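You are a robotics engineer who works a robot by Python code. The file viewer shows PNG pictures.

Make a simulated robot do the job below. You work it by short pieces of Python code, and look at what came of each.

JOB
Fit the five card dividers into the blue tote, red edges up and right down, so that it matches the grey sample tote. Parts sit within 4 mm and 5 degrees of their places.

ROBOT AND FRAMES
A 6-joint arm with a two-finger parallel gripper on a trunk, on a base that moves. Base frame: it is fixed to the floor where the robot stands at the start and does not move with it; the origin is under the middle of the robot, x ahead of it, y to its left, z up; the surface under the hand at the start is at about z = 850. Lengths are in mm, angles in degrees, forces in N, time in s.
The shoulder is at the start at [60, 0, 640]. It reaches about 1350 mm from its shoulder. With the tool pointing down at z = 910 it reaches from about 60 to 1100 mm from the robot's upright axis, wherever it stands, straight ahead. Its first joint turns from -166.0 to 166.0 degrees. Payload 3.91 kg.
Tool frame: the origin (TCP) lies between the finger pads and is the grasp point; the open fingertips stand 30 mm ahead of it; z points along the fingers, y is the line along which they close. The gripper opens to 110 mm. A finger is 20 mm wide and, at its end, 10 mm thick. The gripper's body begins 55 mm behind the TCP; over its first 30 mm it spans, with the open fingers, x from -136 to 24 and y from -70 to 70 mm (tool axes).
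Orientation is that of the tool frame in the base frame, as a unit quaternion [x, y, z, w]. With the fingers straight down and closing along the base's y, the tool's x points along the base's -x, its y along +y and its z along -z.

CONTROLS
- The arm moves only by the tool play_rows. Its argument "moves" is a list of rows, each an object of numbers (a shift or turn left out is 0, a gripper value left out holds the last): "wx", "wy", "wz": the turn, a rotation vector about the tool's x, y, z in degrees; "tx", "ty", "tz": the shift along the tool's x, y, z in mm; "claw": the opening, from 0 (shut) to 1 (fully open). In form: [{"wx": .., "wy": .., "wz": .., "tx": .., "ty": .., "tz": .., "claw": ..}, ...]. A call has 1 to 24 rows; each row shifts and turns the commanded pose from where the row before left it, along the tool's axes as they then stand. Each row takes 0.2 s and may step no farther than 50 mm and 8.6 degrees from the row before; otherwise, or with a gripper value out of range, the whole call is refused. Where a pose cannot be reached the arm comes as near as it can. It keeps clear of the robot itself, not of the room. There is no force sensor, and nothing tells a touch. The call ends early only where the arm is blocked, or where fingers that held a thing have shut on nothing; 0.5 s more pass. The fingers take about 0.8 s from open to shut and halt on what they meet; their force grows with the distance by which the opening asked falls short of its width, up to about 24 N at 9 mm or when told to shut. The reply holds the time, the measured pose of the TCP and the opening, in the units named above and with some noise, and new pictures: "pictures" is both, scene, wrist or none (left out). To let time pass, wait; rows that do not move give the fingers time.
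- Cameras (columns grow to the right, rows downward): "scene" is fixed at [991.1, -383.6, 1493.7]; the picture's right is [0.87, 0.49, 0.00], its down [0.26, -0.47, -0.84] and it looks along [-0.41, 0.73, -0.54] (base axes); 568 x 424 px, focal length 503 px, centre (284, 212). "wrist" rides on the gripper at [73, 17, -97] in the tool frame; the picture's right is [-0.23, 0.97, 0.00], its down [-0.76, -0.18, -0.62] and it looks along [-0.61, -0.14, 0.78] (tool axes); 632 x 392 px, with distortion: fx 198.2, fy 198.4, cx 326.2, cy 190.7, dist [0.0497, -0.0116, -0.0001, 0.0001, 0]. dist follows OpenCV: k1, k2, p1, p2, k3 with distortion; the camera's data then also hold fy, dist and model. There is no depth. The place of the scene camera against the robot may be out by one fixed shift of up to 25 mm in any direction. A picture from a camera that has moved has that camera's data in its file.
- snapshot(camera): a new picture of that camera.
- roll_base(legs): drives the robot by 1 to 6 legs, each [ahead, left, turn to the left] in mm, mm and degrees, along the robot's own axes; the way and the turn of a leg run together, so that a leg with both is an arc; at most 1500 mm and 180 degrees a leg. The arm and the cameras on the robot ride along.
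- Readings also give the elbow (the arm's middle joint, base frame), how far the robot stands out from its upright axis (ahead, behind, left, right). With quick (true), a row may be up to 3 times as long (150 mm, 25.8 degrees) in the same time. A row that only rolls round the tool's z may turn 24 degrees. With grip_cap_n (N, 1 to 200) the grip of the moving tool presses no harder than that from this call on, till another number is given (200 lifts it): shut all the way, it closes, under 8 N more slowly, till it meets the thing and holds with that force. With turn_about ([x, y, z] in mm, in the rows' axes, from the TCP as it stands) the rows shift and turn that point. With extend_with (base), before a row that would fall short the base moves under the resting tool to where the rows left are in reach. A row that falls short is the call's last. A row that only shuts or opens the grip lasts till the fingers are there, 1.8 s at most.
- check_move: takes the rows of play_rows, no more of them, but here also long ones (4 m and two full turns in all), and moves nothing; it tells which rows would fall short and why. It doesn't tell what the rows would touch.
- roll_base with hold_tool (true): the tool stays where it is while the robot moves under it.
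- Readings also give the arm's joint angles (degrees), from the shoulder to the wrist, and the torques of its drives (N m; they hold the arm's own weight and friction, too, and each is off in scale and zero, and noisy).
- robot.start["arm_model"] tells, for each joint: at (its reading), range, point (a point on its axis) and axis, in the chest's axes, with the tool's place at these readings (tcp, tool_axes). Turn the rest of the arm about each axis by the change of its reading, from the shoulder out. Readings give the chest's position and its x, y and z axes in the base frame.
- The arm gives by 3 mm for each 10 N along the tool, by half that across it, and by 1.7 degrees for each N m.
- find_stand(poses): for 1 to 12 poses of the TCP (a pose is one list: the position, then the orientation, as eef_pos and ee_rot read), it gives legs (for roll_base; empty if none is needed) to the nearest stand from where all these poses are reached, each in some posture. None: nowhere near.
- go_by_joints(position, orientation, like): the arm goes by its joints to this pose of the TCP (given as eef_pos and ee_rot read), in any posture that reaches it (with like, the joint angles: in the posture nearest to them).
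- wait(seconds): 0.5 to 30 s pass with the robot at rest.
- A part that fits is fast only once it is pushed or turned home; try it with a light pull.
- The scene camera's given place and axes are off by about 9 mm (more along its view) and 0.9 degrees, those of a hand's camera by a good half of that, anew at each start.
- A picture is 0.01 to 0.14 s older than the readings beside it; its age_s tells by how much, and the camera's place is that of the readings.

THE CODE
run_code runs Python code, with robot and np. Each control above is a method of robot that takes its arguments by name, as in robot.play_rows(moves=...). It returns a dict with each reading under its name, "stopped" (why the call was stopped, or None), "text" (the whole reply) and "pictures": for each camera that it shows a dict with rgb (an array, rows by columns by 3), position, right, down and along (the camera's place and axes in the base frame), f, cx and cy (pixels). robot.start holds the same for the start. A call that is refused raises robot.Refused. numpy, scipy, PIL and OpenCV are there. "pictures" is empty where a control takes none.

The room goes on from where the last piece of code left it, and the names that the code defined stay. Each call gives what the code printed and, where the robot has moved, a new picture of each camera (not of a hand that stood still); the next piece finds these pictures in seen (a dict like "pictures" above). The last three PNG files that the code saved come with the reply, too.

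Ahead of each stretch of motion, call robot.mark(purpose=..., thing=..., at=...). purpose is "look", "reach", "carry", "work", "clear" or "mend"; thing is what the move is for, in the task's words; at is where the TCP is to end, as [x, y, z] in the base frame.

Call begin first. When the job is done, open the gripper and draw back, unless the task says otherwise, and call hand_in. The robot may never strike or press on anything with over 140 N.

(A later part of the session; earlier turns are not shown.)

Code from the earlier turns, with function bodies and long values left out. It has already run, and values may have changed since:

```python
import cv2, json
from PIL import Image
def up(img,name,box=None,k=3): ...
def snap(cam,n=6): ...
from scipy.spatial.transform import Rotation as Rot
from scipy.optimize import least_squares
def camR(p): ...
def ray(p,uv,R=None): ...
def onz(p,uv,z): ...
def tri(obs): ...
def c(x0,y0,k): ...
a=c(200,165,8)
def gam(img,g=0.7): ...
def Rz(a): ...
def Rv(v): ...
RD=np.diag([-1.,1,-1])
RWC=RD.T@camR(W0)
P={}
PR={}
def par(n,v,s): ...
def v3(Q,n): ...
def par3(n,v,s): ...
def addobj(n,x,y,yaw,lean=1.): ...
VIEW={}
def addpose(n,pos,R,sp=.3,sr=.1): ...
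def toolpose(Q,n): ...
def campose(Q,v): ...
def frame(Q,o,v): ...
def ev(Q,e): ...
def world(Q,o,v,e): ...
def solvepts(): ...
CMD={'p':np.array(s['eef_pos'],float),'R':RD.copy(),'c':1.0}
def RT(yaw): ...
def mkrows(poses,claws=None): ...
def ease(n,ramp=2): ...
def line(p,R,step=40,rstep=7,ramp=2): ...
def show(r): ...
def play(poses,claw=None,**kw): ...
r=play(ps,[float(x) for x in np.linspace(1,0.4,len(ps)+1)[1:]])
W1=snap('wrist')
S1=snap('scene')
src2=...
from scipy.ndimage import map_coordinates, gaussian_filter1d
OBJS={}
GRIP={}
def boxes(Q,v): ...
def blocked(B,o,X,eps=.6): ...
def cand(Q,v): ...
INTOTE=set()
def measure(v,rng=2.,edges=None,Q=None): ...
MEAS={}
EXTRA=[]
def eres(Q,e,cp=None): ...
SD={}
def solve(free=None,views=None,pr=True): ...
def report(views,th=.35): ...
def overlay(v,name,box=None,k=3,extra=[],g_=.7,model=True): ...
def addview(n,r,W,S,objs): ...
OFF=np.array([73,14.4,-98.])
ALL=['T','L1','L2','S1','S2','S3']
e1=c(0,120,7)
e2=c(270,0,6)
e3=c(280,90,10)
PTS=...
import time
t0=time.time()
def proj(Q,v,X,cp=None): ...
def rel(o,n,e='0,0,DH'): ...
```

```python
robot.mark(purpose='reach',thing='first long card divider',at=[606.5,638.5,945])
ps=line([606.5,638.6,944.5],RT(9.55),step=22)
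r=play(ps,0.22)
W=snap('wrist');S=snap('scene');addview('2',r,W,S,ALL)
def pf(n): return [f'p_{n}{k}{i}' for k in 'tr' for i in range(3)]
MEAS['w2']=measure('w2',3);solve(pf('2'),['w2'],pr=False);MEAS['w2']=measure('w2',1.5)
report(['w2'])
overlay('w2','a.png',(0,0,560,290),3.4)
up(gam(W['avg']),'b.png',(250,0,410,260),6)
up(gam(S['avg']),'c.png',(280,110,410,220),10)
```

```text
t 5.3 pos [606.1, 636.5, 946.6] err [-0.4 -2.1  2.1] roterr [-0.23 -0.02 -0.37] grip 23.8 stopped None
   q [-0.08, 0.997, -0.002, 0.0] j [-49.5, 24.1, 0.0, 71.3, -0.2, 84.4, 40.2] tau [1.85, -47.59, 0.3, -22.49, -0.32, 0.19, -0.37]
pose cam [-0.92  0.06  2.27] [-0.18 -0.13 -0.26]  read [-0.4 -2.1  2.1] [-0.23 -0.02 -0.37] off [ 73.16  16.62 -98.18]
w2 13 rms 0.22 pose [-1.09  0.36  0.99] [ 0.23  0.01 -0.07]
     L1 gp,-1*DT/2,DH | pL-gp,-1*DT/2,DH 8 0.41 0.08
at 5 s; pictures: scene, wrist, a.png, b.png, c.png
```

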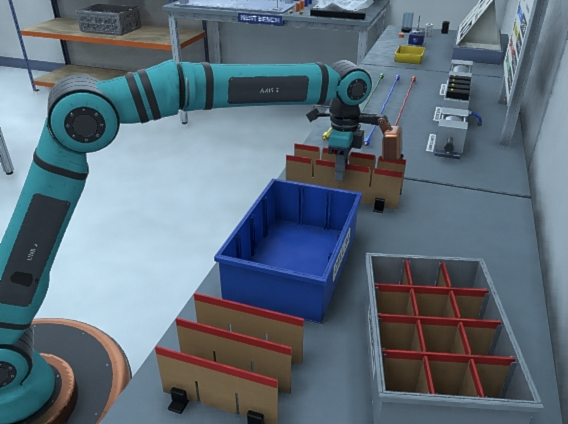

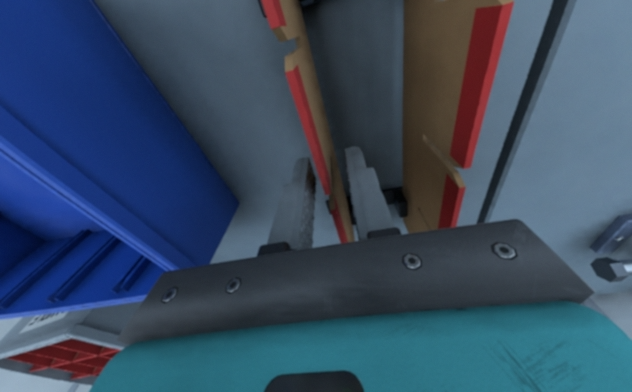

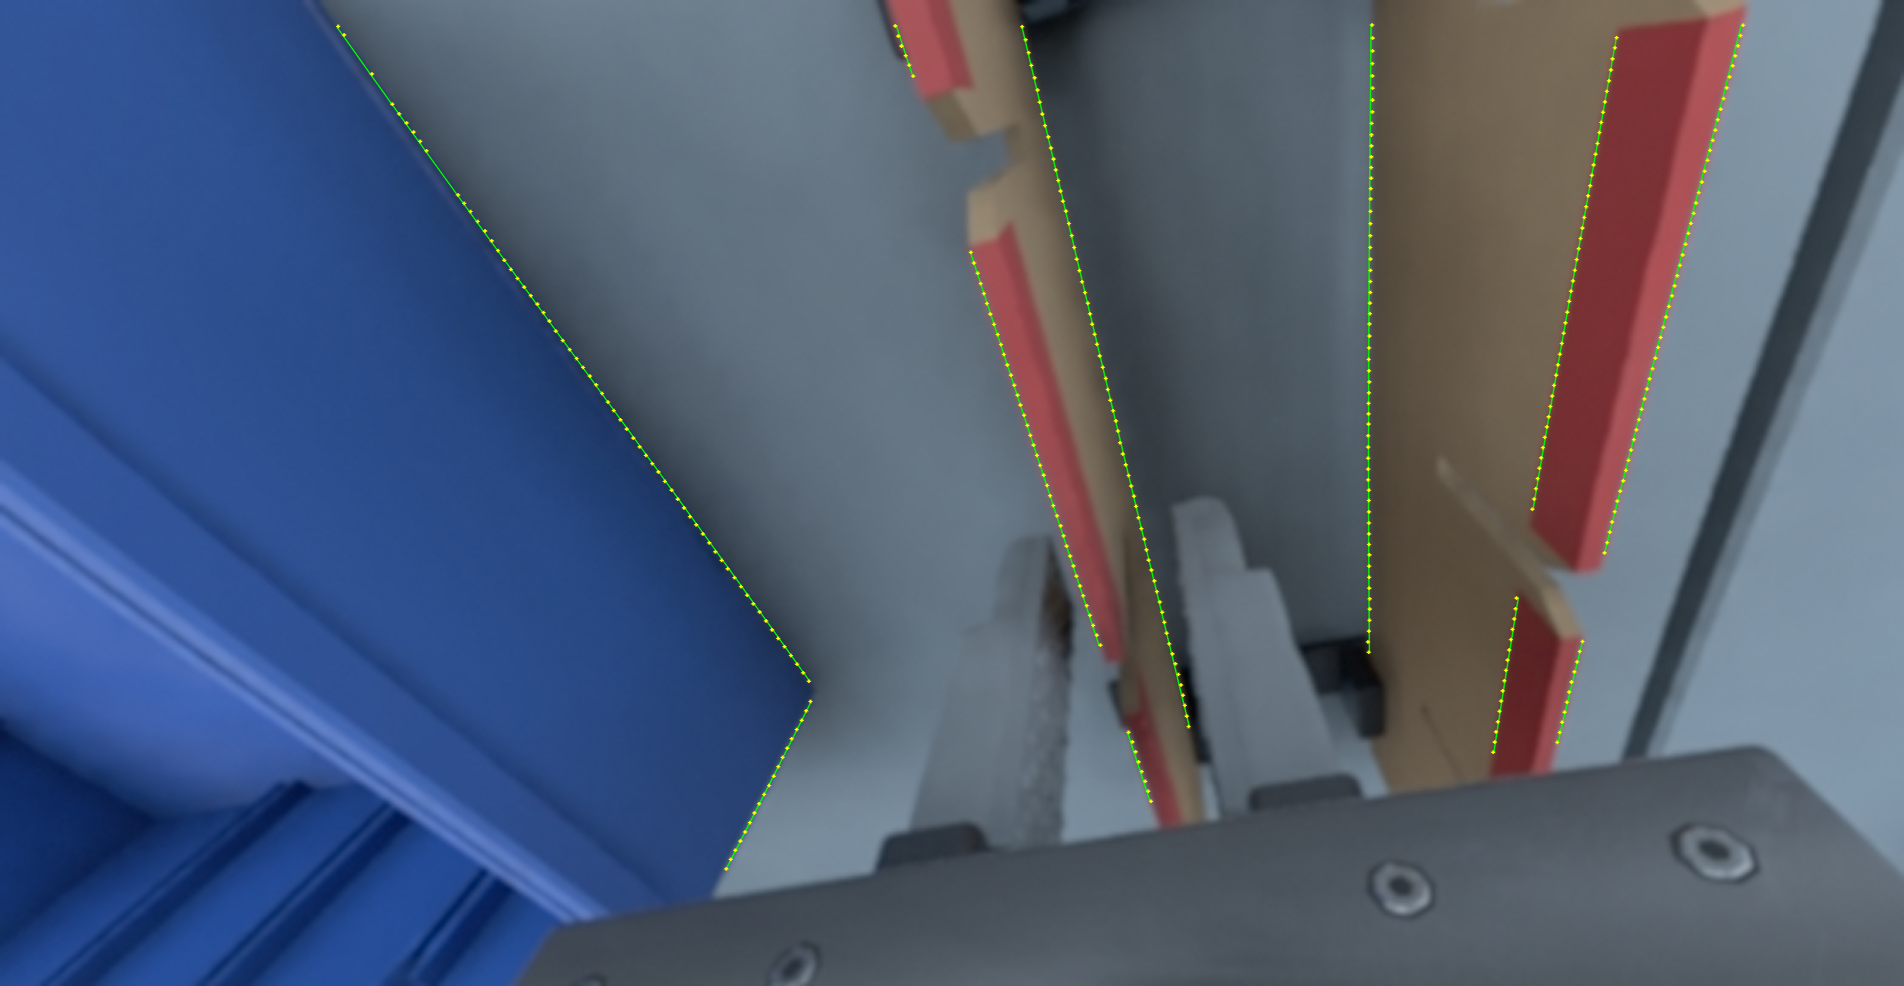

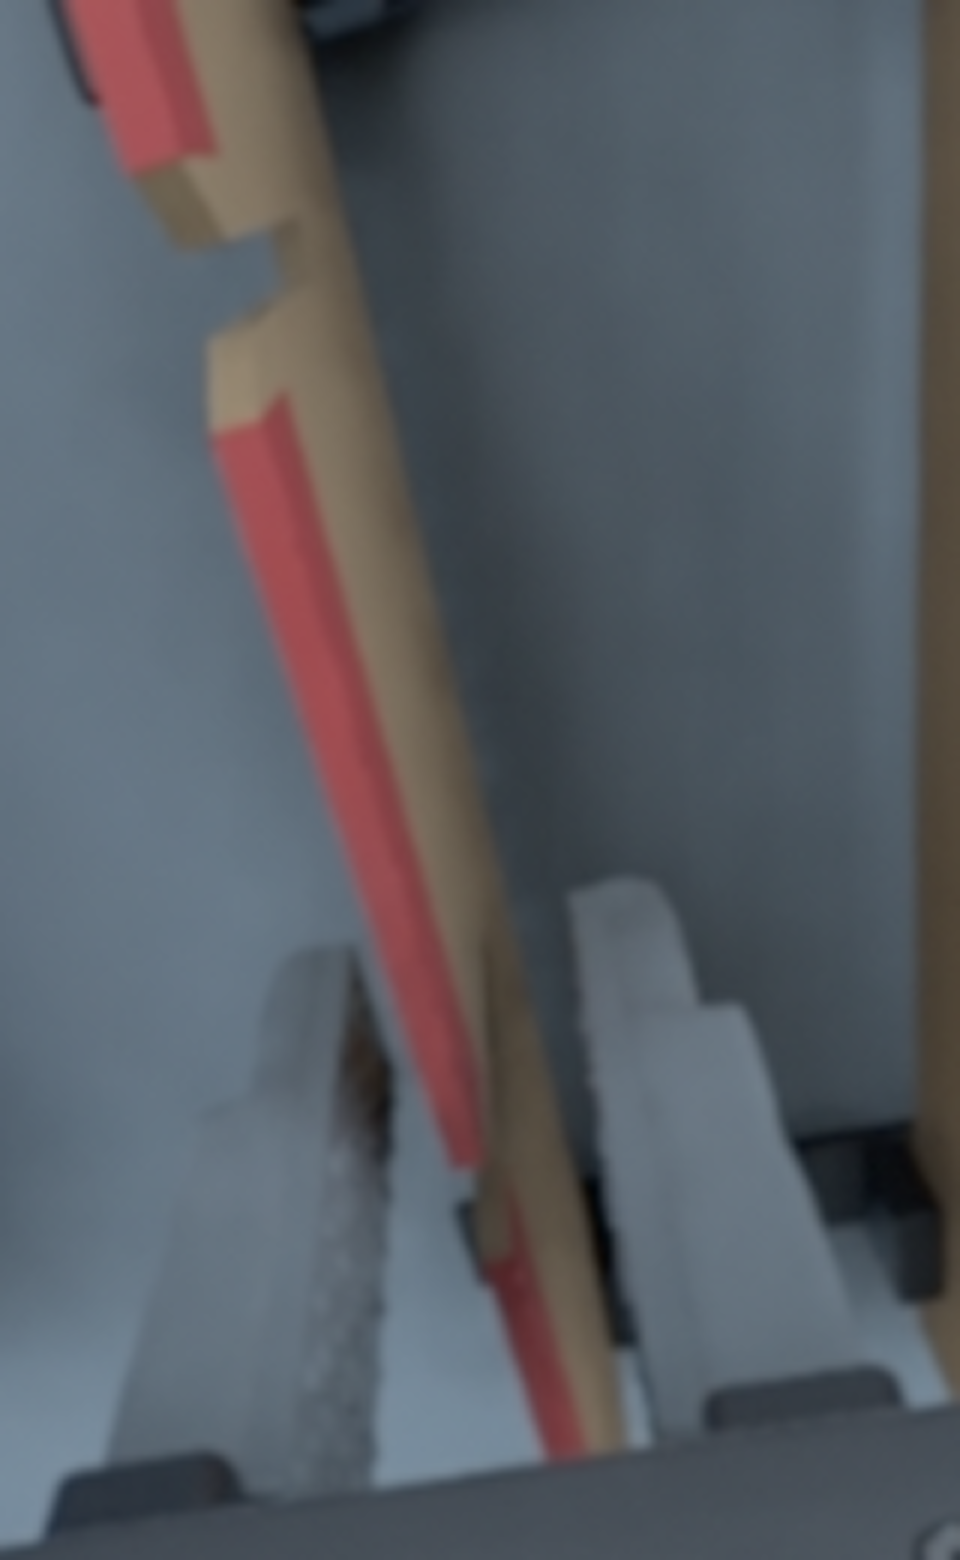

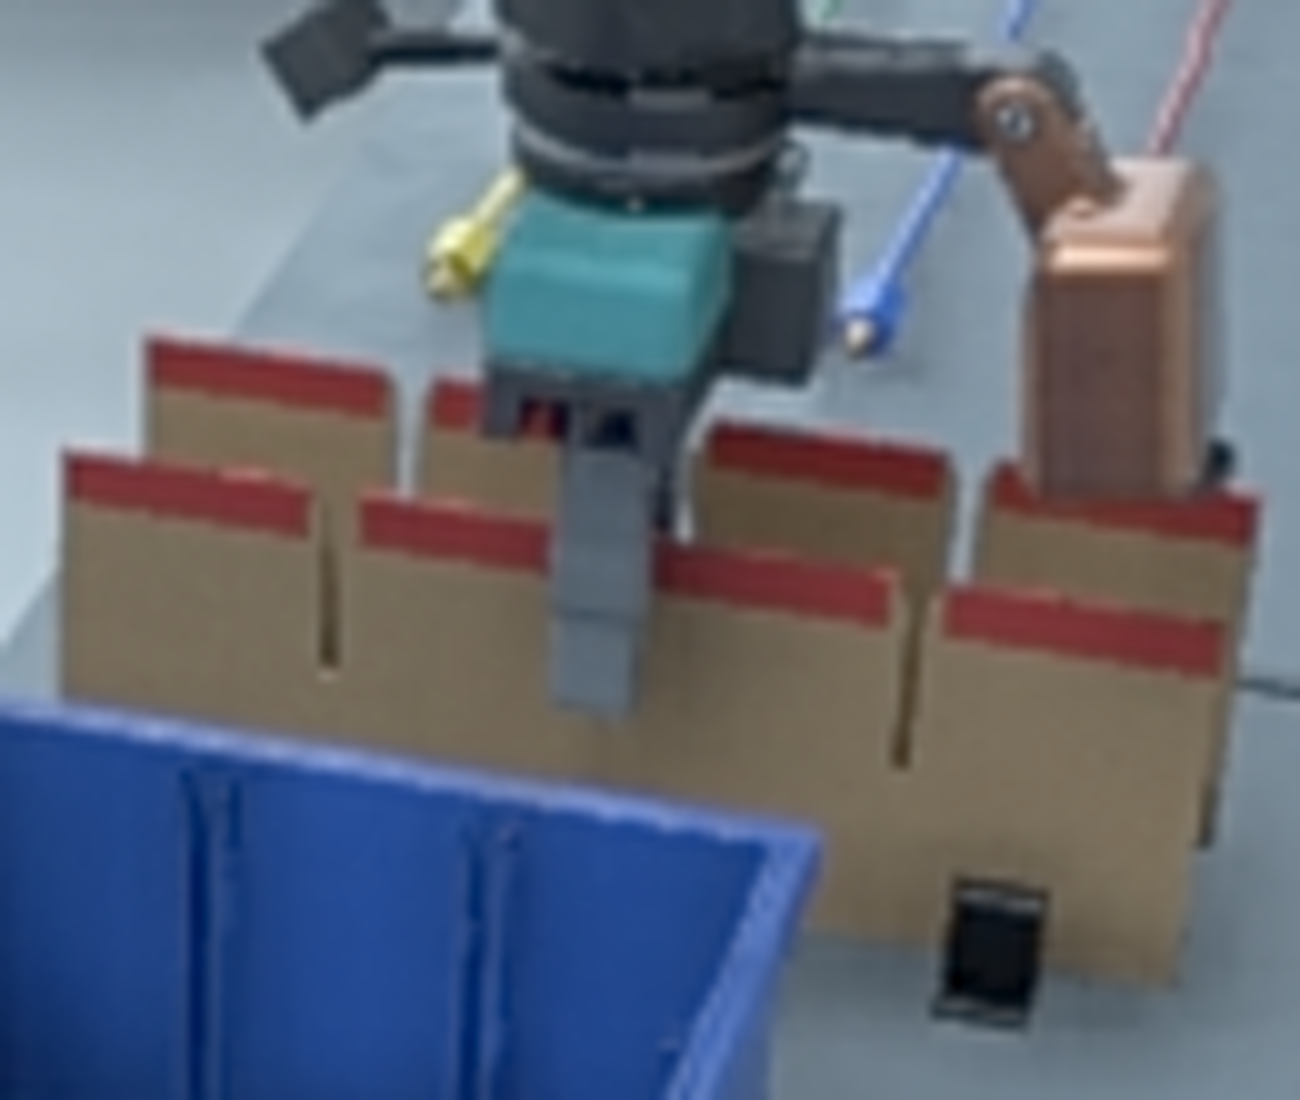

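```python
e2=c(250,0,6);e3=c(280,110,10)
PTS+=[('w2','L1','-pL-gp,0,DH',e2(154,168),.5),('w2','L1','-pL+gp,0,DH',e2(235,430),.5),('w2','L1','-gp,0,DH',e2(464,1168),.5),('w2','L1','gp,0,DH',e2(498,1264),.6),
('w2','L2','-gp,0,DH',(1589/3.4,572/3.4),.6),('w2','L2','gp,0,DH',(1572/3.4,637/3.4),.6),('w2','L2','-pL+gp,0,DH',(1728/3.4,13/3.4),.6),
('w2','G','fw,12,fz',e2(570,893)),('w2','G','fw,-12,fz',e2(353,944)),('s2','G','fw,-22,fz',e3(552,708)),('s2','G','-fw,-22,fz',e3(632,718))]
for i in range(3):
    for n in '012': PR[f'p_{n}t{i}']=(0,.7)
solve();report(['w2','s2','w1','w0'])
print(rel('L1','2'),rel('L1','2','LL,0,0'),rel('L1','2','-LL,0,0'))
```

```text
sct0 3.87±4.60; sct1 -1.70±6.19; sct2 13.65±3.90; scr0 0.27±0.23; scr1 0.94±0.27; scr2 0.47±0.12; wct0 -1.71±0.44; wct1 -3.10±0.45; wct2 6.98±0.69; wcr0 -0.36±0.14; wcr1 -0.03±0.14; wcr2 0.51±0.15; zt 849.06±0.99; RL 153.81±0.59; RW 103.33±0.40; TH 107.44±0.49; lip 5.90±0.19; wall 3.24±0.19; fl 4.98±1.17; rimd 11.20±1.00; LL 142.99±0.58; SL 92.89±0.39; DH 99.57±0.53; DT 3.22±0.12; RB 13.42±0.21; pL 71.11±0.32; pS 61.00±5.00; fw 9.52±0.18; fz 29.98±0.30; dz 6.09±0.43; Tx 623.36±1.06; Ty 356.01±0.97; Ta 99.44±0.19; L1x 606.85±0.74; L1y 637.48±0.60; L1a 9.51±0.19; L1l 0.14±0.14; L2x 595.46±0.79; L2y 706.66±0.73; L2a 9.68±0.20; L2l 0.44±0.18; S1x 664.82±1.82; S1y 108.67±1.99; S1a 9.77±0.28; S1l 0.10±0.54; S2x 674.55±2.00; S2y 49.35±2.20; S2a 9.61±0.27; S2l 0.14±0.50; S3x 684.63±2.17; S3y -9.73±2.34; S3a 9.56±0.26; S3l 0.19±0.28; gp 5.93±0.08; wcx -0.12±0.52; wcy 0.33±0.68; scx -0.11±1.83; scy -0.85±2.01 f 0.0008976958320441185 -0.010019306592085313
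w2 13 rms 0.16 pose [-1.04  0.21  0.65] [ 0.13 -0.02 -0.  ]
     L1 gp,-1*DT/2,DH | pL-gp,-1*DT/2,DH 8 0.41 0.08
    pt ('L1', 'gp,0,DH') [-0.46 -1.1 ]
    pt ('G', 'fw,12,fz') [-0.94  0.  ]
    pt ('G', 'fw,-12,fz') [ 0.76 -0.89]
w1 19 rms 0.16 pose [ 0.01  0.01 -0.1 ] [-0.06 -0.   -0.  ]
     L1 1*LL,1*DT/2,0 | 1*LL,1*DT/2,DH 13 -0.30 0.26
    pt ('T', 'RL,-RW,TH') [-0.13  0.93]
    pt ('T', '-RL+lip+wall,-RW+lip+wall,fl') [ 0.99 -0.31]
w0 25 rms 0.25 pose [ 0.93 -0.22 -0.41] [ 0.02  0.01 -0.05]
     T 1*(RL-lip-wall),-RW+lip+wall,TH | 1*(RL-lip-wall),RW-lip-wall,TH 17 0.50 0.31
     L2 -1*LL,1*DT/2,0 | -1*LL,1*DT/2,DH 17 -0.26 0.35
     S2 -SL,-1*DT/2,DH | 0,-1*DT/2,DH 3 -0.63 0.05
     S3 -SL,-1*DT/2,DH | 0,-1*DT/2,DH 7 0.21 0.36
    pt ('L2', '-pL,0,DH/2') [1.04 0.69]
    pt ('G', 'fw,-55,fz') [0.25 1.18]
[-1.99 -0.89 -7.39] [-144.84    0.2    92.38] [141.14  -1.2   91.99]
at 5 s; pictures: none, as the robot has not moved
```

```python
r=play([(CMD['p'],CMD['R'])],0.0)
W=snap('wrist');Wg=W;rg=r
up(gam(W['avg']),'b.png',(250,0,410,260),6)
def rect(v,o,org,ax1,ax2,r1,r2,k=6,g_=.6,Q=None):
    Q=Q or P; t,R=frame(Q,o,v); u=np.arange(r1[0],r1[1],1/k)+.5/k;w=np.arange(r2[0],r2[1],1/k)+.5/k
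    X=ev(Q,org)+u[None,:,None]*np.array(ax1)+w[:,None,None]*np.array(ax2)
    uv=proj(Q,v,(t+X@R.T).reshape(-1,3)).reshape(len(w),len(u),2).astype(np.float32)-.5
    return cv2.remap(VIEW[v]['avg'].astype(np.float32),uv[...,0],uv[...,1],cv2.INTER_CUBIC),u,w
def ticks(im,u,w,st=10,g_=.6):
    im=gam(im,g_).copy();k=1/(u[1]-u[0])
    for x in np.arange(np.ceil(u[0]/st)*st,u[-1],st):
        X=int((x-u[0])*k);cv2.line(im,(X,0),(X,10),(255,255,0),1);cv2.putText(im,'%d'%x,(X-10,22),0,.4,(255,255,0))
    for y in np.arange(np.ceil(w[0]/st)*st,w[-1],st):
        Y=int((y-w[0])*k);cv2.line(im,(0,Y),(10,Y),(255,255,0),1);cv2.putText(im,'%d'%y,(12,Y+4),0,.4,(255,255,0))
    return im
A=rect('w1','T','-RL+lip+wall+5,0,0',[0,1,0],[0,0,-1],(-100,100),(-112,0),7)
B=rect('s0','T','RL-lip-wall-5,0,0',[0,1,0],[0,0,-1],(-100,100),(-112,0),7)
C=rect('s0','S3','0,0,0',[1,0,0],[0,0,-1],(-100,100),(-105,5),7)
Image.fromarray(np.vstack([ticks(*A),ticks(*B)])).save('a.png');Image.fromarray(ticks(*C)).save('c.png')
```

```text
t 5.8 pos [606.3, 637.0, 946.1] err [-0.2 -1.6  1.6] roterr [-0.23 -0.02 -0.15] grip 2.6 stopped None
   q [-0.082, 0.997, -0.002, 0.0] j [-49.6, 24.2, 0.0, 71.2, -0.2, 84.5, 40.2] tau [1.58, -47.73, 0.51, -20.8, -0.41, 0.05, -0.31]
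at 6 s; pictures: scene, wrist, b.png, a.png, c.png
```

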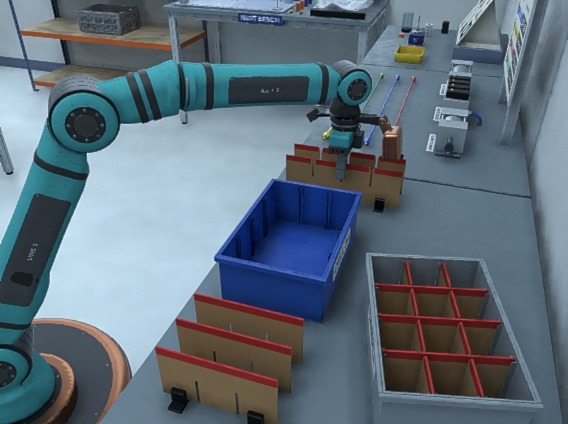

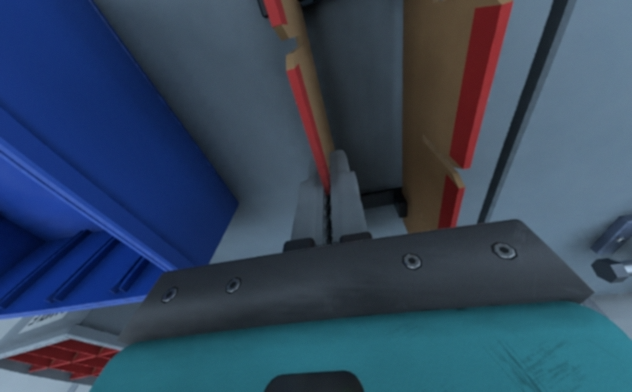

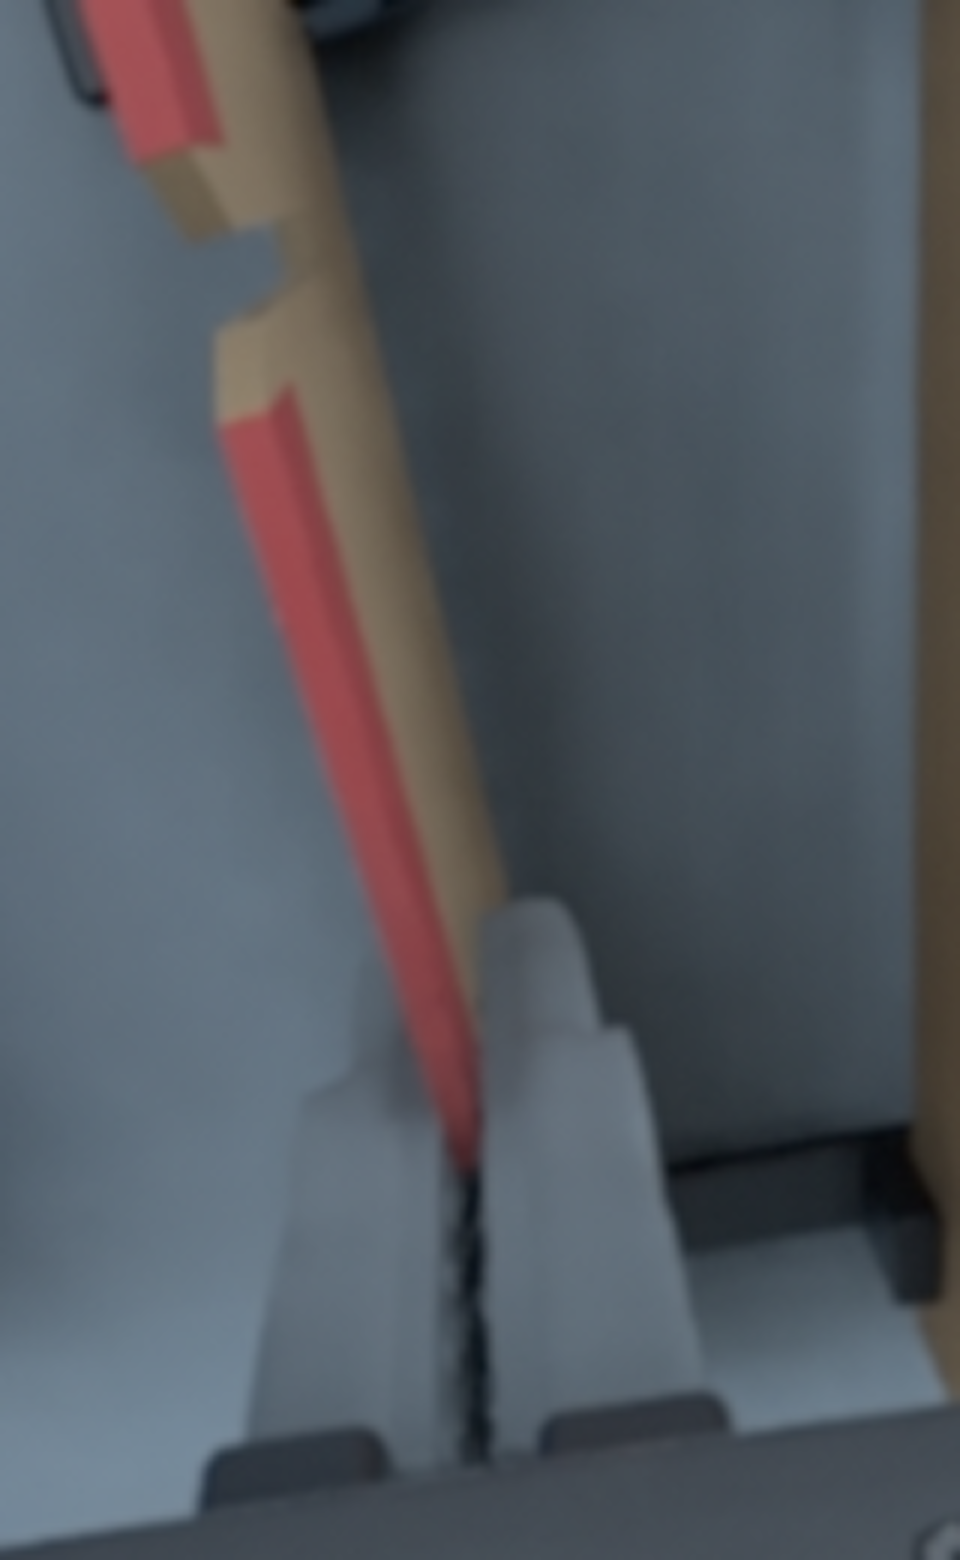

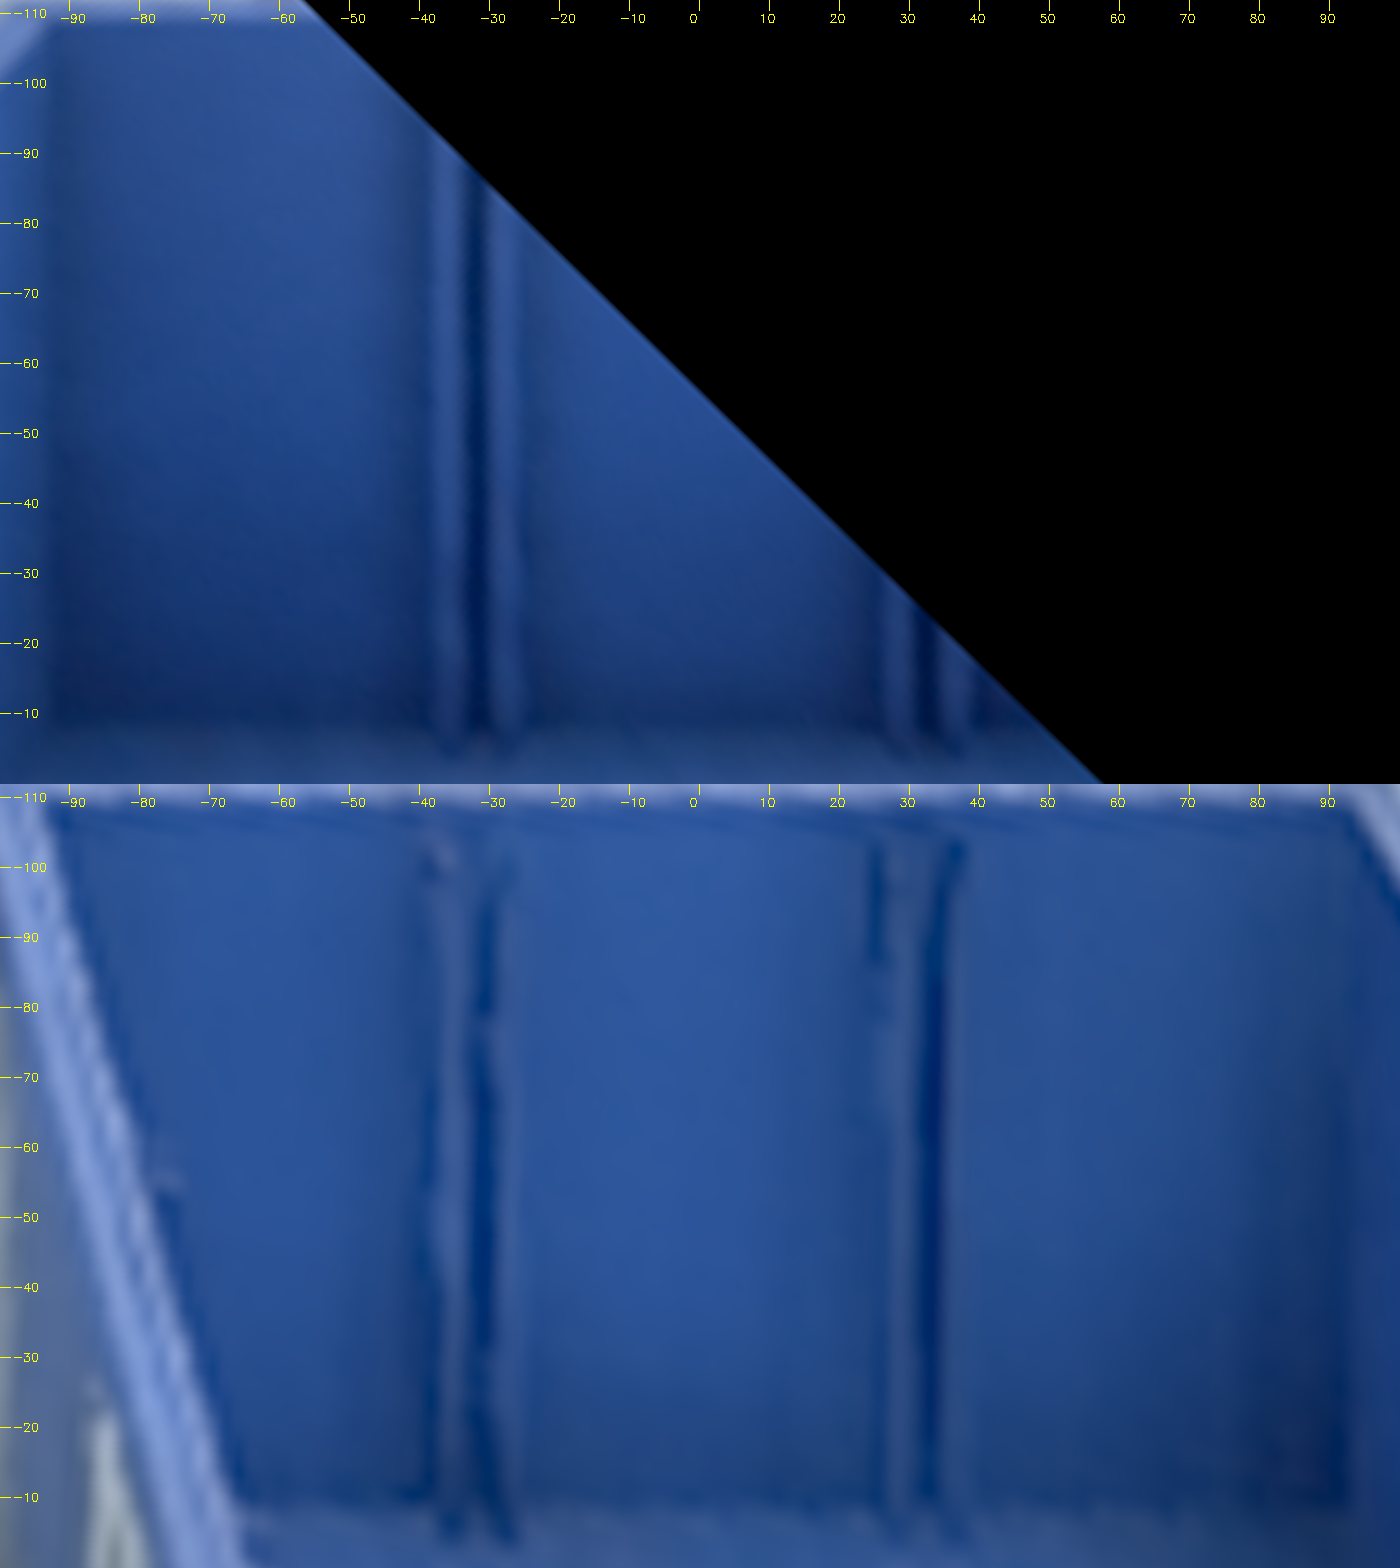

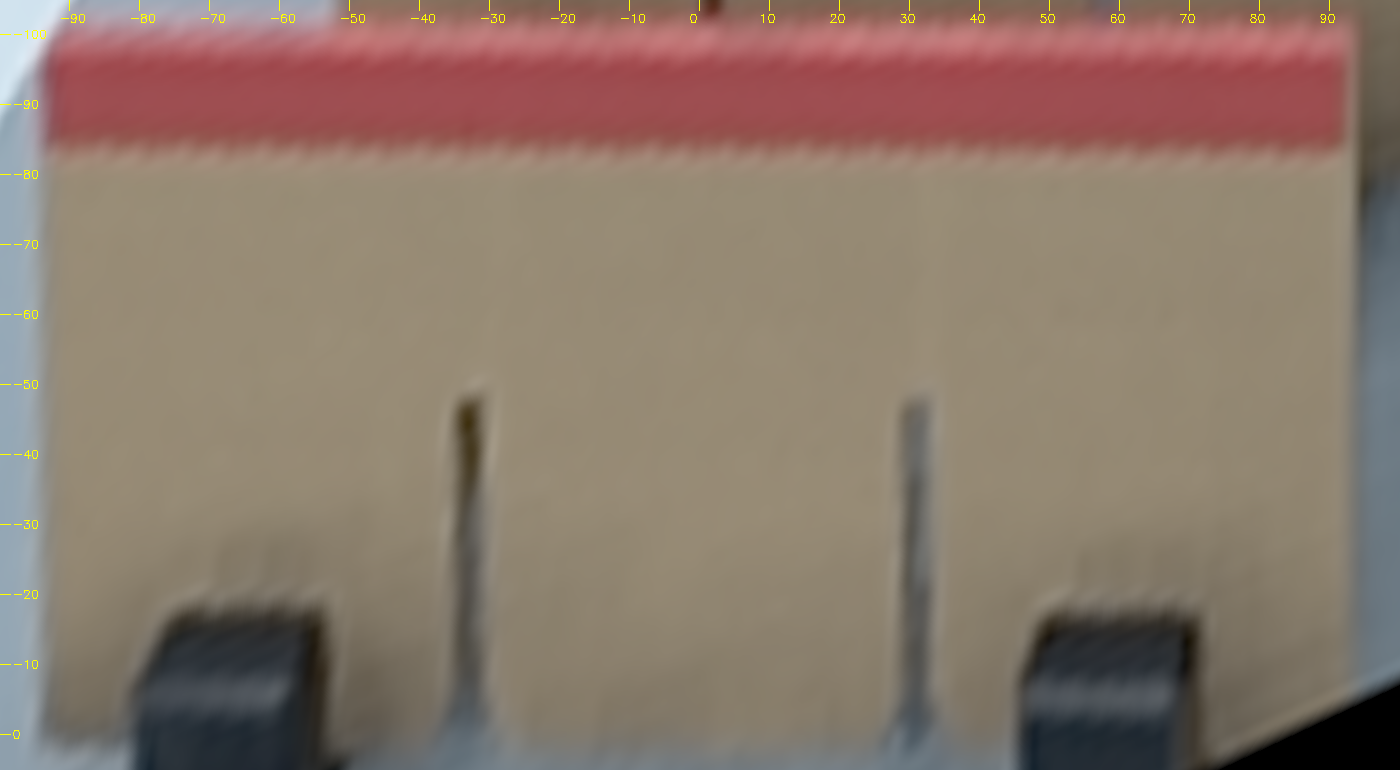

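```python
P['pS']=64;PR['pS']=(64,.4)
def yawof(R): M=R@RD.T; return np.degrees(np.arctan2(M[1,0],M[0,0]))
def arc(p,R,ztop,nup,lead,ndown,tail,step=42,rstep=8.2):
    p=np.array(p,float);p0=CMD['p'];w=Rot.from_matrix(CMD['R'].T@R).as_rotvec();D=np.linalg.norm((p-p0)[:2]);A=np.degrees(np.linalg.norm(w))
    for n in range(2,25):
        u=ease(n,2);m=np.diff(np.r_[0,u]).max()
        if m*D<=step and m*A<=rstep: break
    U=np.r_[np.zeros(lead),u,np.ones(tail)];N=len(U)
    zu=np.r_[ease(nup,2),np.ones(N-nup)];zd=np.r_[np.zeros(N-ndown),ease(ndown,2)]
    out=[]
    for k,a_,b_ in zip(U,zu,zd):
        q=p0+(p-p0)*k;q[2]=p0[2]+(ztop-p0[2])*a_+(p[2]-ztop)*b_
        out.append((q,CMD['R']@Rot.from_rotvec(w*k).as_matrix()))
    return out
tg=world(P,'T','s0','2,32,0');print(tg)
ps=arc([tg[0],tg[1],1058],RT(P['Ta']-180),1088,7,4,5,1)
for q,R in ps: print(q,round(yawof(R),1))
print(robot.check_move(moves=mkrows(ps))['text'])
robot.mark(purpose='carry',thing='first long card divider',at=[float(tg[0]),float(tg[1]),945])
r=play(ps)
W=snap('wrist');S=snap('scene')
par3('HL1t',[-2,0,-7.5],[3,.1,3]);par3('HL1r',[0,0,0],[.1,2,.1])
addview('3',r,W,S,['T','HL1','L2','S1','S2','S3'])
up(gam(W['avg']),'a.png',(130,0,530,280),4.5)
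up(gam(S['avg']),'b.png',(200,90,400,335),6)
```

```text
[591.46 352.73 849.06]
[606.5  638.6  951.56] 9.6
[606.5  638.6  970.38] 9.6
[ 606.5   638.6  1000.96] 9.6
[ 606.5   638.6  1031.54] 9.6
[ 606.2   632.96 1062.12] 7.8
[ 605.41  617.91 1080.94] 3.0
[ 604.13  593.46 1088.  ] -4.7
[ 602.84  569.01 1088.  ] -12.4
[ 601.55  544.56 1088.  ] -20.1
[ 600.27  520.11 1088.  ] -27.8
[ 598.98  495.66 1088.  ] -35.5
[ 597.7   471.21 1088.  ] -43.2
[ 596.41  446.77 1088.  ] -50.9
[ 595.12  422.32 1088.  ] -58.6
[ 593.84  397.87 1085.43] -66.3
[ 592.55  373.42 1078.57] -74.0
[ 591.76  358.37 1067.43] -78.8
[ 591.46  352.73 1060.57] -80.6
[ 591.46  352.73 1058.  ] -80.6
every row is in reach
t 10.0 pos [590.5, 352.3, 1059.9] err [-0.96 -0.43  1.9 ] roterr [ 0.09 -0.07  0.21] grip 2.6 stopped None
   q [0.645, 0.764, 0.001, 0.0] j [-33.6, 3.7, 0.0, 87.1, 0.0, 88.9, 114.0] tau [1.97, -29.08, 0.06, -21.65, -0.42, 0.38, -0.51]
pose cam [ 1.62 -2.1  -0.09] [ 0.07 -0.21  0.19]  read [-0.96 -0.43  1.9 ] [ 0.09 -0.07  0.21] off [ 70.92  16.66 -96.  ]
at 10 s; pictures: scene, wrist, a.png, b.png
```

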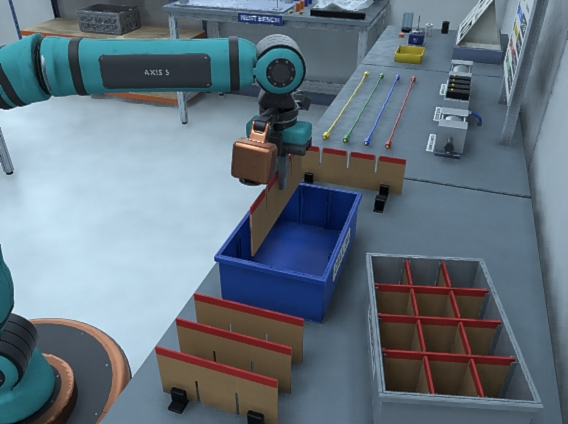

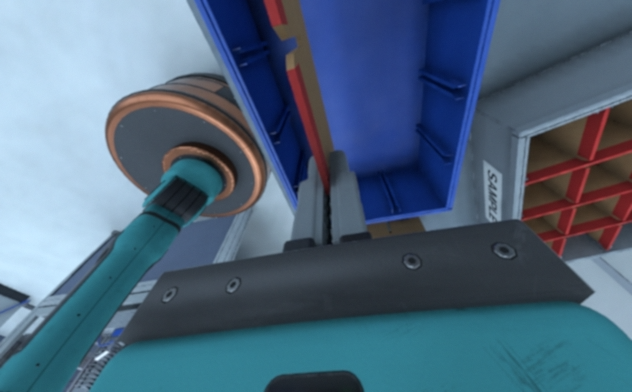

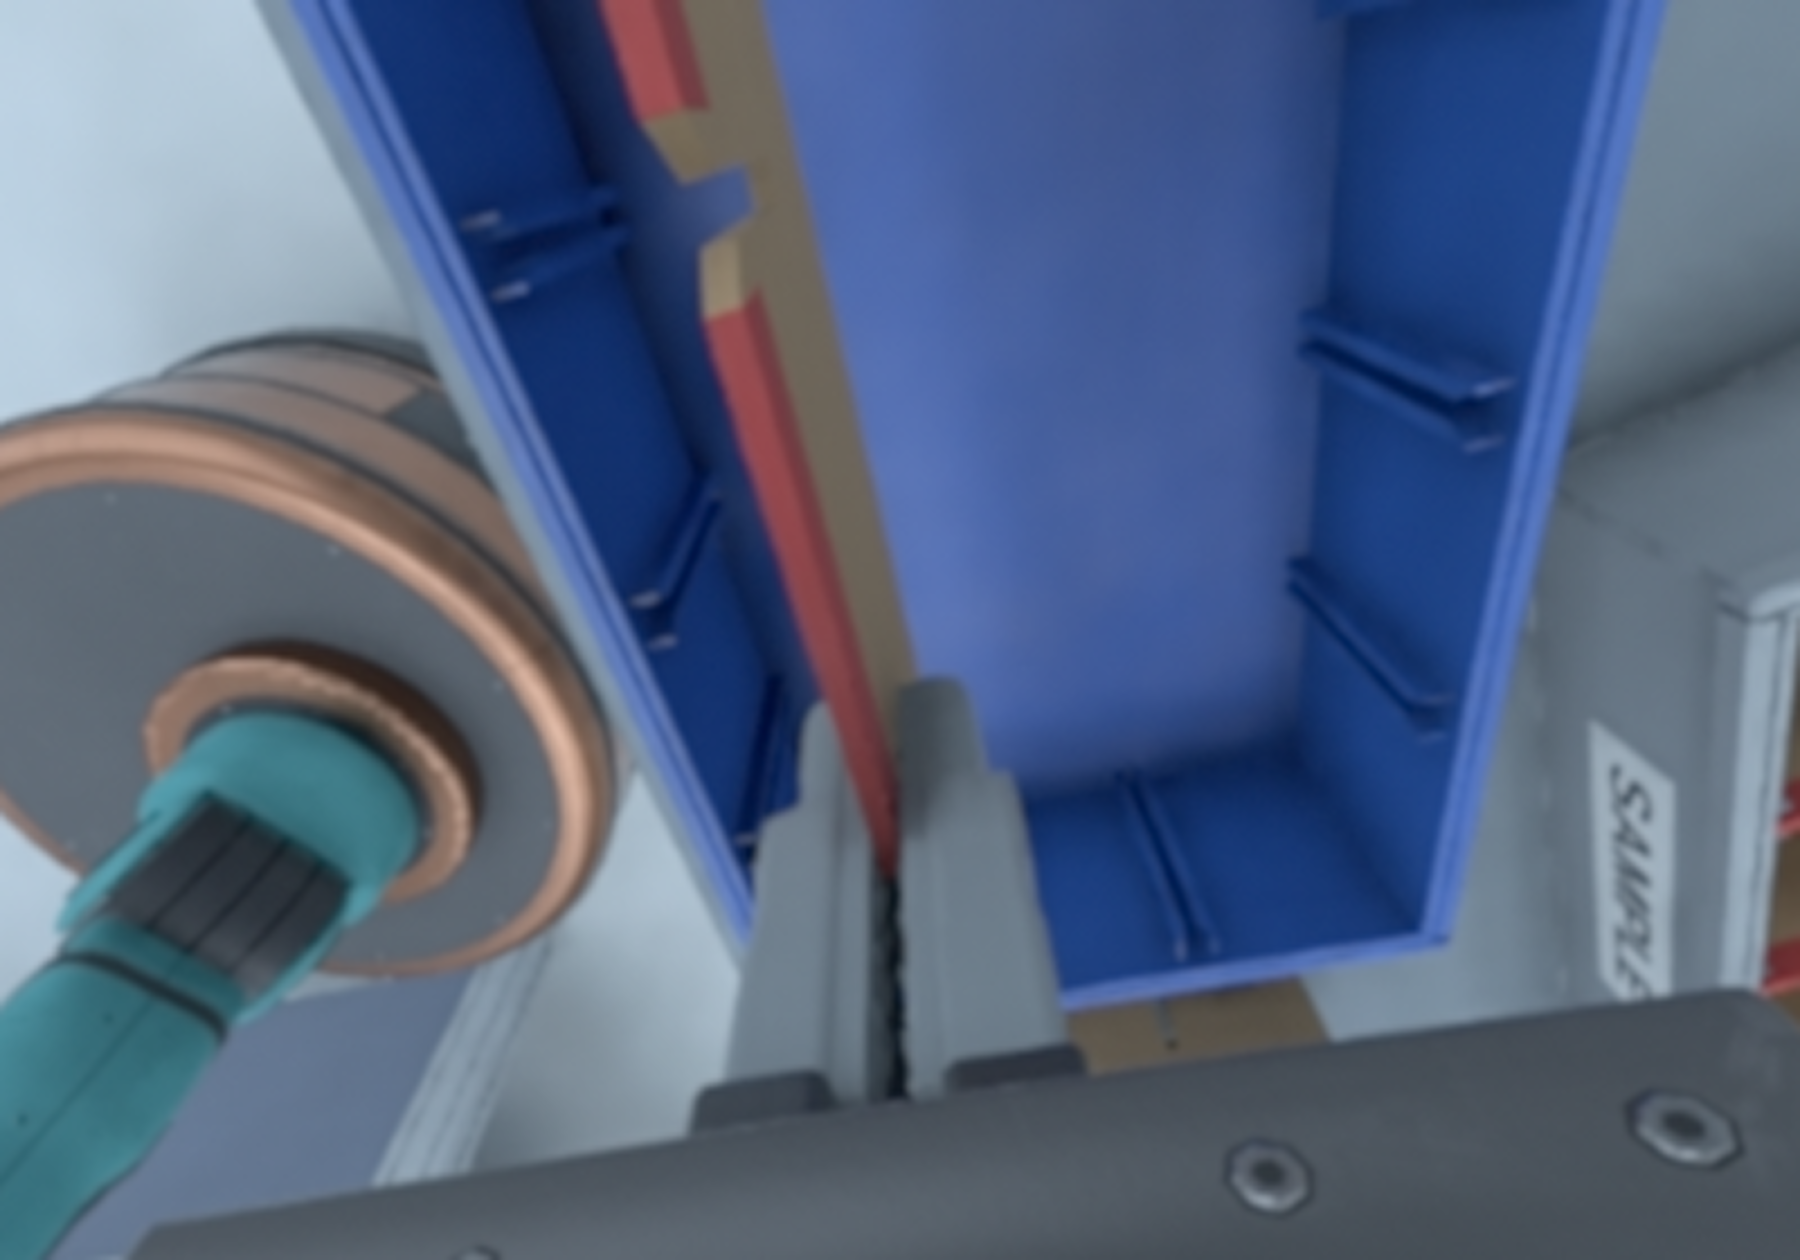

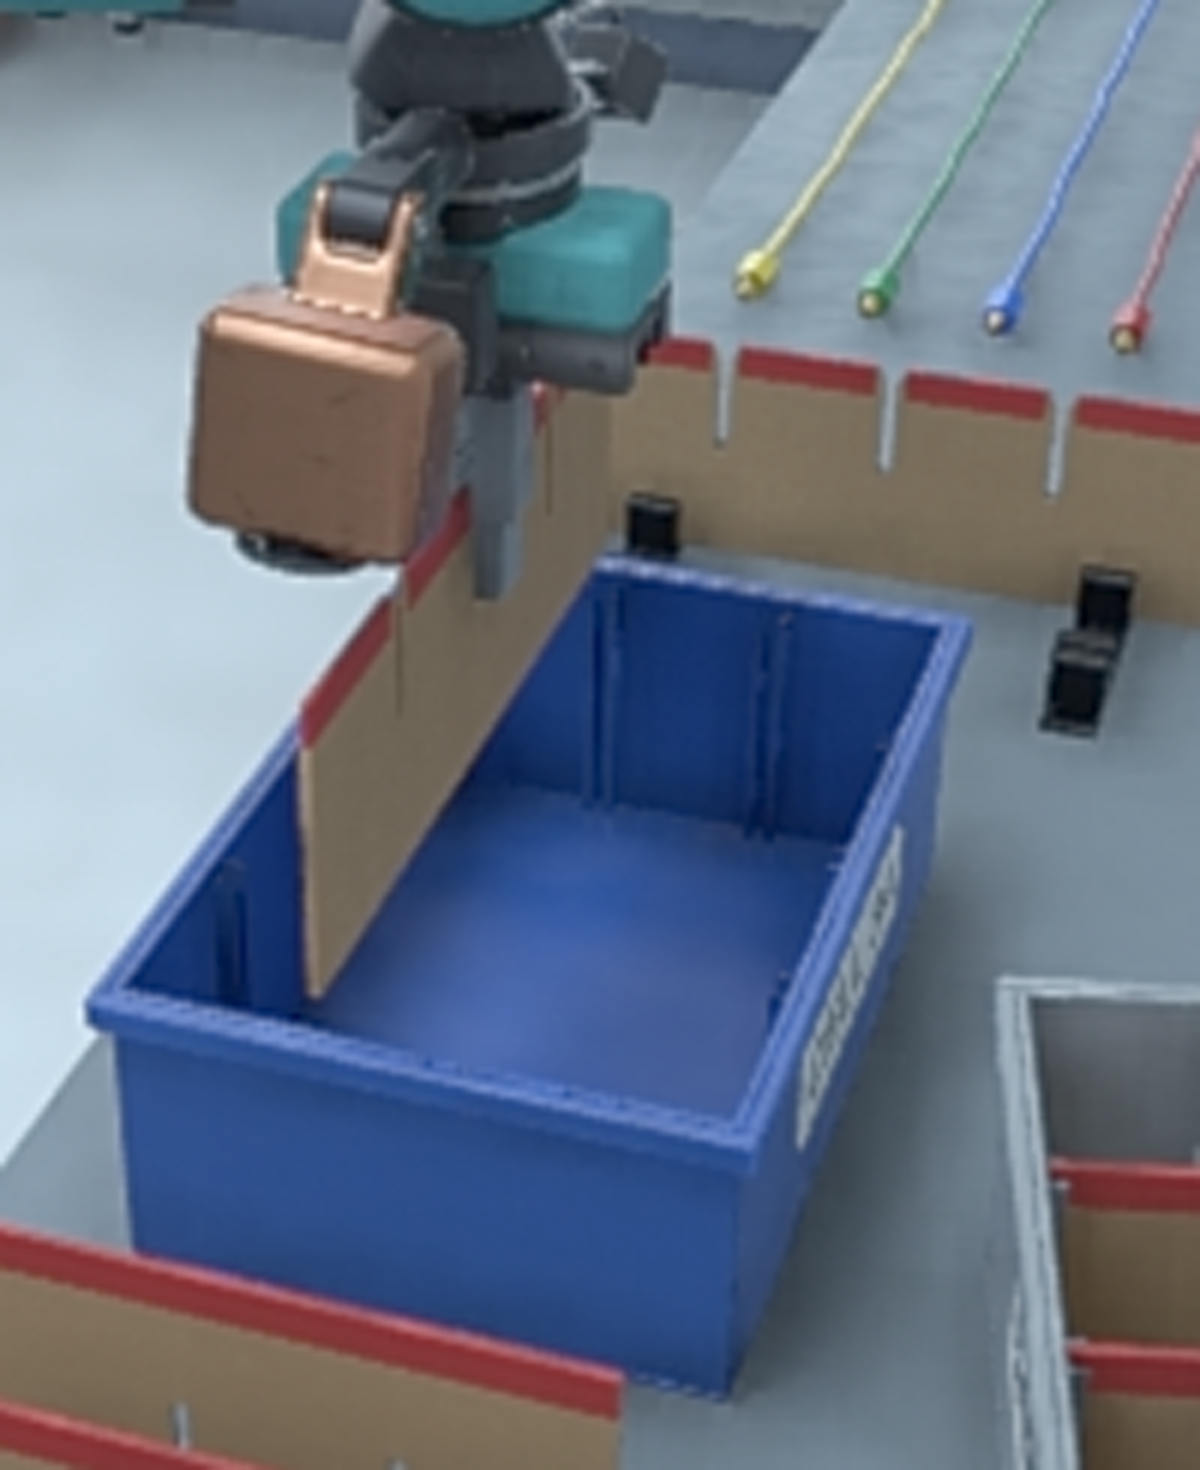

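```python
par('rt',6,2);par('rd',7,2);par('RZ',102,3)
for i in range(3): PR[f'p_3t{i}']=(0,.8)
e=c(130,0,4.5);f_=c(200,90,6)
def ribS(k,sg,side): return f'{k}*pL+{sg}*rt,{side}*(RW-lip-wall-rd/2),RZ'
def ribL(k,sg,side): return f'{side}*(RL-lip-wall-rd/2),{k}*pS/2+{sg}*rt,RZ'
PTS+=[('w3','T',ribS(1,1,1),e(481,220),.4),('w3','T',ribS(1,-1,1),e(511,292),.4),('w3','T',ribS(0,1,1),e(646,599),.4),('w3','T',ribS(0,-1,1),e(662,641),.4),('w3','T',ribS(-1,1,1),e(747,838),.6),
('w3','T',ribS(0,1,-1),e(1493,386),.4),('w3','T',ribS(0,-1,-1),e(1481,444),.4),('w3','T',ribS(-1,1,-1),e(1436,703),.4),('w3','T',ribS(-1,-1,-1),e(1430,737),.4),
('w3','T',ribL(-1,1,-1),e(1181,949),.4),('w3','T',ribL(-1,-1,-1),e(1213,944),.4),
('w3','HL1','-pL-gp,0,DH',e(662,117),.5),('w3','HL1','-pL+gp,0,DH',e(724,316),.5),('w3','T','-RL,-RW,TH',e(1447,950)),
('s3','HL1','-LL,0,0',f_(315,998)),('s3','HL1','-LL,0,DH',f_(302,708))]
hf=lambda o:[f'{o}{k}{i}' for k in 'tr' for i in range(3)]
solve(pf('3')+hf('HL1'),['w3','s3'])
for it in range(2):
    MEAS['w3']=measure('w3',1.5);MEAS['s3']=[m for m in measure('s3',1.5) if m['o']=='HL1' or (m['o']=='L2' and m['a'].endswith(',0') and m['b'].endswith(',0'))]
    solve(pr=it==1)
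report(VIEW)
def intote(o,n,e):
    t,R=frame(P,'T','w'+n); return R.T@(world(P,o,'w'+n,e)-t)
for e_ in('LL,0,0','-LL,0,0','LL,0,DH','-LL,0,DH'): print(e_,intote('HL1','3',e_))
print('inner',P['RL']-P['lip']-P['wall'],P['RW']-P['lip']-P['wall'])
overlay('w3','a.png',(130,0,530,280),4.5);overlay('s3','b.png',(230,130,340,280),10)
```

```text
HL1t0 -3.56±3.57; HL1t1 -0.08±0.15; HL1t2 -28.27±36.09; HL1r0 0.01±0.10; HL1r1 -35.42±57.72; HL1r2 -1.85±1.81 f 0.0008976958320441185 -0.010019306592085313
sct0 2.87±4.08; sct1 -0.69±5.51; sct2 13.35±3.69; scr0 0.30±0.26; scr1 0.98±0.25; scr2 0.55±0.11; wct0 -1.38±0.41; wct1 -2.39±0.39; wct2 6.93±0.68; wcr0 -0.28±0.12; wcr1 -0.11±0.13; wcr2 0.65±0.14; zt 848.83±0.89; RL 153.77±0.46; RW 103.40±0.31; TH 107.37±0.44; lip 5.73±0.18; wall 3.08±0.17; fl 4.75±1.17; rimd 11.18±0.94; LL 143.42±0.48; SL 93.06±0.32; DH 99.66±0.46; DT 3.23±0.12; RB 13.43±0.20; pL 71.38±0.28; pS 63.95±0.38; fw 9.54±0.19; fz 29.99±0.30; dz 6.05±0.41; Tx 623.44±0.87; Ty 355.72±0.65; Ta 99.34±0.17; L1x 607.53±0.69; L1y 637.44±0.56; L1a 9.30±0.17; L1l 0.07±0.12; L2x 596.19±0.77; L2y 706.79±0.70; L2a 9.43±0.18; L2l 0.37±0.16; S1x 664.68±1.51; S1y 107.98±1.50; S1a 9.68±0.26; S1l -0.06±0.53; S2x 674.22±1.68; S2y 48.82±1.67; S2a 9.52±0.25; S2l 0.06±0.50; S3x 684.20±1.82; S3y -10.25±1.73; S3a 9.48±0.24; S3l 0.09±0.28; gp 5.99±0.08; wcx 0.22±0.40; wcy -0.37±0.56; scx -0.02±1.81; scy -1.41±2.26; HL1t0 1.83±3.37; HL1t1 -0.13±0.21; HL1t2 -18.57±5.37; HL1r0 0.02±0.10; HL1r1 -33.10±1.64; HL1r2 -1.73±0.28; rt 5.33±0.14; rd 8.63±0.66; RZ 102.65±0.69 f -0.0028003665865265494 -0.007980096103028255
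s0 47 rms 0.21 pose [ 0.5   0.04 -0.4 ] [0.01 0.04 0.01]
     L1 -LL,1*DT/2,DH | -pL-gp,1*DT/2,DH 7 -0.35 0.15
     L1 -pL+gp,1*DT/2,DH | -gp,1*DT/2,DH 6 -0.46 0.11
     L1 gp,1*DT/2,DH | pL-gp,1*DT/2,DH 6 -0.50 0.12
     L1 pL+gp,1*DT/2,DH | LL,1*DT/2,DH 8 -0.41 0.11
     L2 -LL,-1*DT/2,DH-RB | -pL-gp,-1*DT/2,DH-RB 6 0.39 0.06
     L2 -pL+gp,-1*DT/2,DH-RB | -gp,-1*DT/2,DH-RB 6 0.38 0.05
     S1 -SL,1*DT/2,DH | 0,1*DT/2,DH 16 0.03 0.42
    pt ('T', '-RL,-RW,TH') [0.3  1.11]
    pt ('T', '-RL+lip,-RW+lip,0') [-0.94  0.23]
w0 25 rms 0.29 pose [ 0.5   0.04 -0.4 ] [0.01 0.04 0.01]
     T 1*(RL-lip-wall),-RW+lip+wall,TH | 1*(RL-lip-wall),RW-lip-wall,TH 17 0.66 0.29
     L2 -1*LL,1*DT/2,0 | -1*LL,1*DT/2,DH 17 -0.26 0.35
     S2 -SL,-1*DT/2,DH | 0,-1*DT/2,DH 3 -0.60 0.05
     S3 -SL,-1*DT/2,DH | 0,-1*DT/2,DH 7 0.24 0.36
    pt ('L2', '-pL,0,DH/2') [1.04 0.65]
    pt ('G', 'fw,55,fz') [-1.43 -0.49]
    pt ('G', 'fw,-55,fz') [0.03 1.43]
w1 19 rms 0.17 pose [ 0.54 -0.08 -0.16] [-0.06 -0.01  0.04]
     L1 1*LL,1*DT/2,0 | 1*LL,1*DT/2,DH 13 -0.30 0.26
    pt ('T', '-RL+lip+wall,-RW+lip+wall,fl') [ 1.02 -0.34]
w2 13 rms 0.18 pose [-0.37  0.04  0.52] [ 0.13 -0.02  0.04]
     L1 gp,-1*DT/2,DH | pL-gp,-1*DT/2,DH 8 0.43 0.08
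    pt ('L1', 'gp,0,DH') [-0.44 -1.01]
    pt ('G', 'fw,12,fz') [-1.37  0.07]
w3 9 rms 0.24 pose [-1.26 -0.    0.16] [-0.03 -0.01 -0.07]
     T -1*RL,-RW,TH | -1*RL,RW,TH 22 0.17 0.32
     HL1 -1*LL,1*DT/2,0 | -1*LL,1*DT/2,DH 7 -0.24 0.51
    pt ('HL1', '-pL-gp,0,DH') [8.45 0.28]
    pt ('HL1', '-pL+gp,0,DH') [  1.34 -15.82]
s3 1 rms 0.14 pose [-1.26 -0.    0.16] [-0.03 -0.01 -0.07]
    pt ('HL1', '-LL,0,0') [ 37.37 -39.57]
    pt ('HL1', '-LL,0,DH') [ 47.12 -36.52]
LL,0,0 [-161.68   27.95  219.59]
-LL,0,0 [78.5  36.68 63.01]
LL,0,DH [-107.3    29.23  303.09]
-LL,0,DH [132.88  37.96 146.51]
inner 144.9662977310951 94.5918170092172
at 10 s; pictures: a.png, b.png
```

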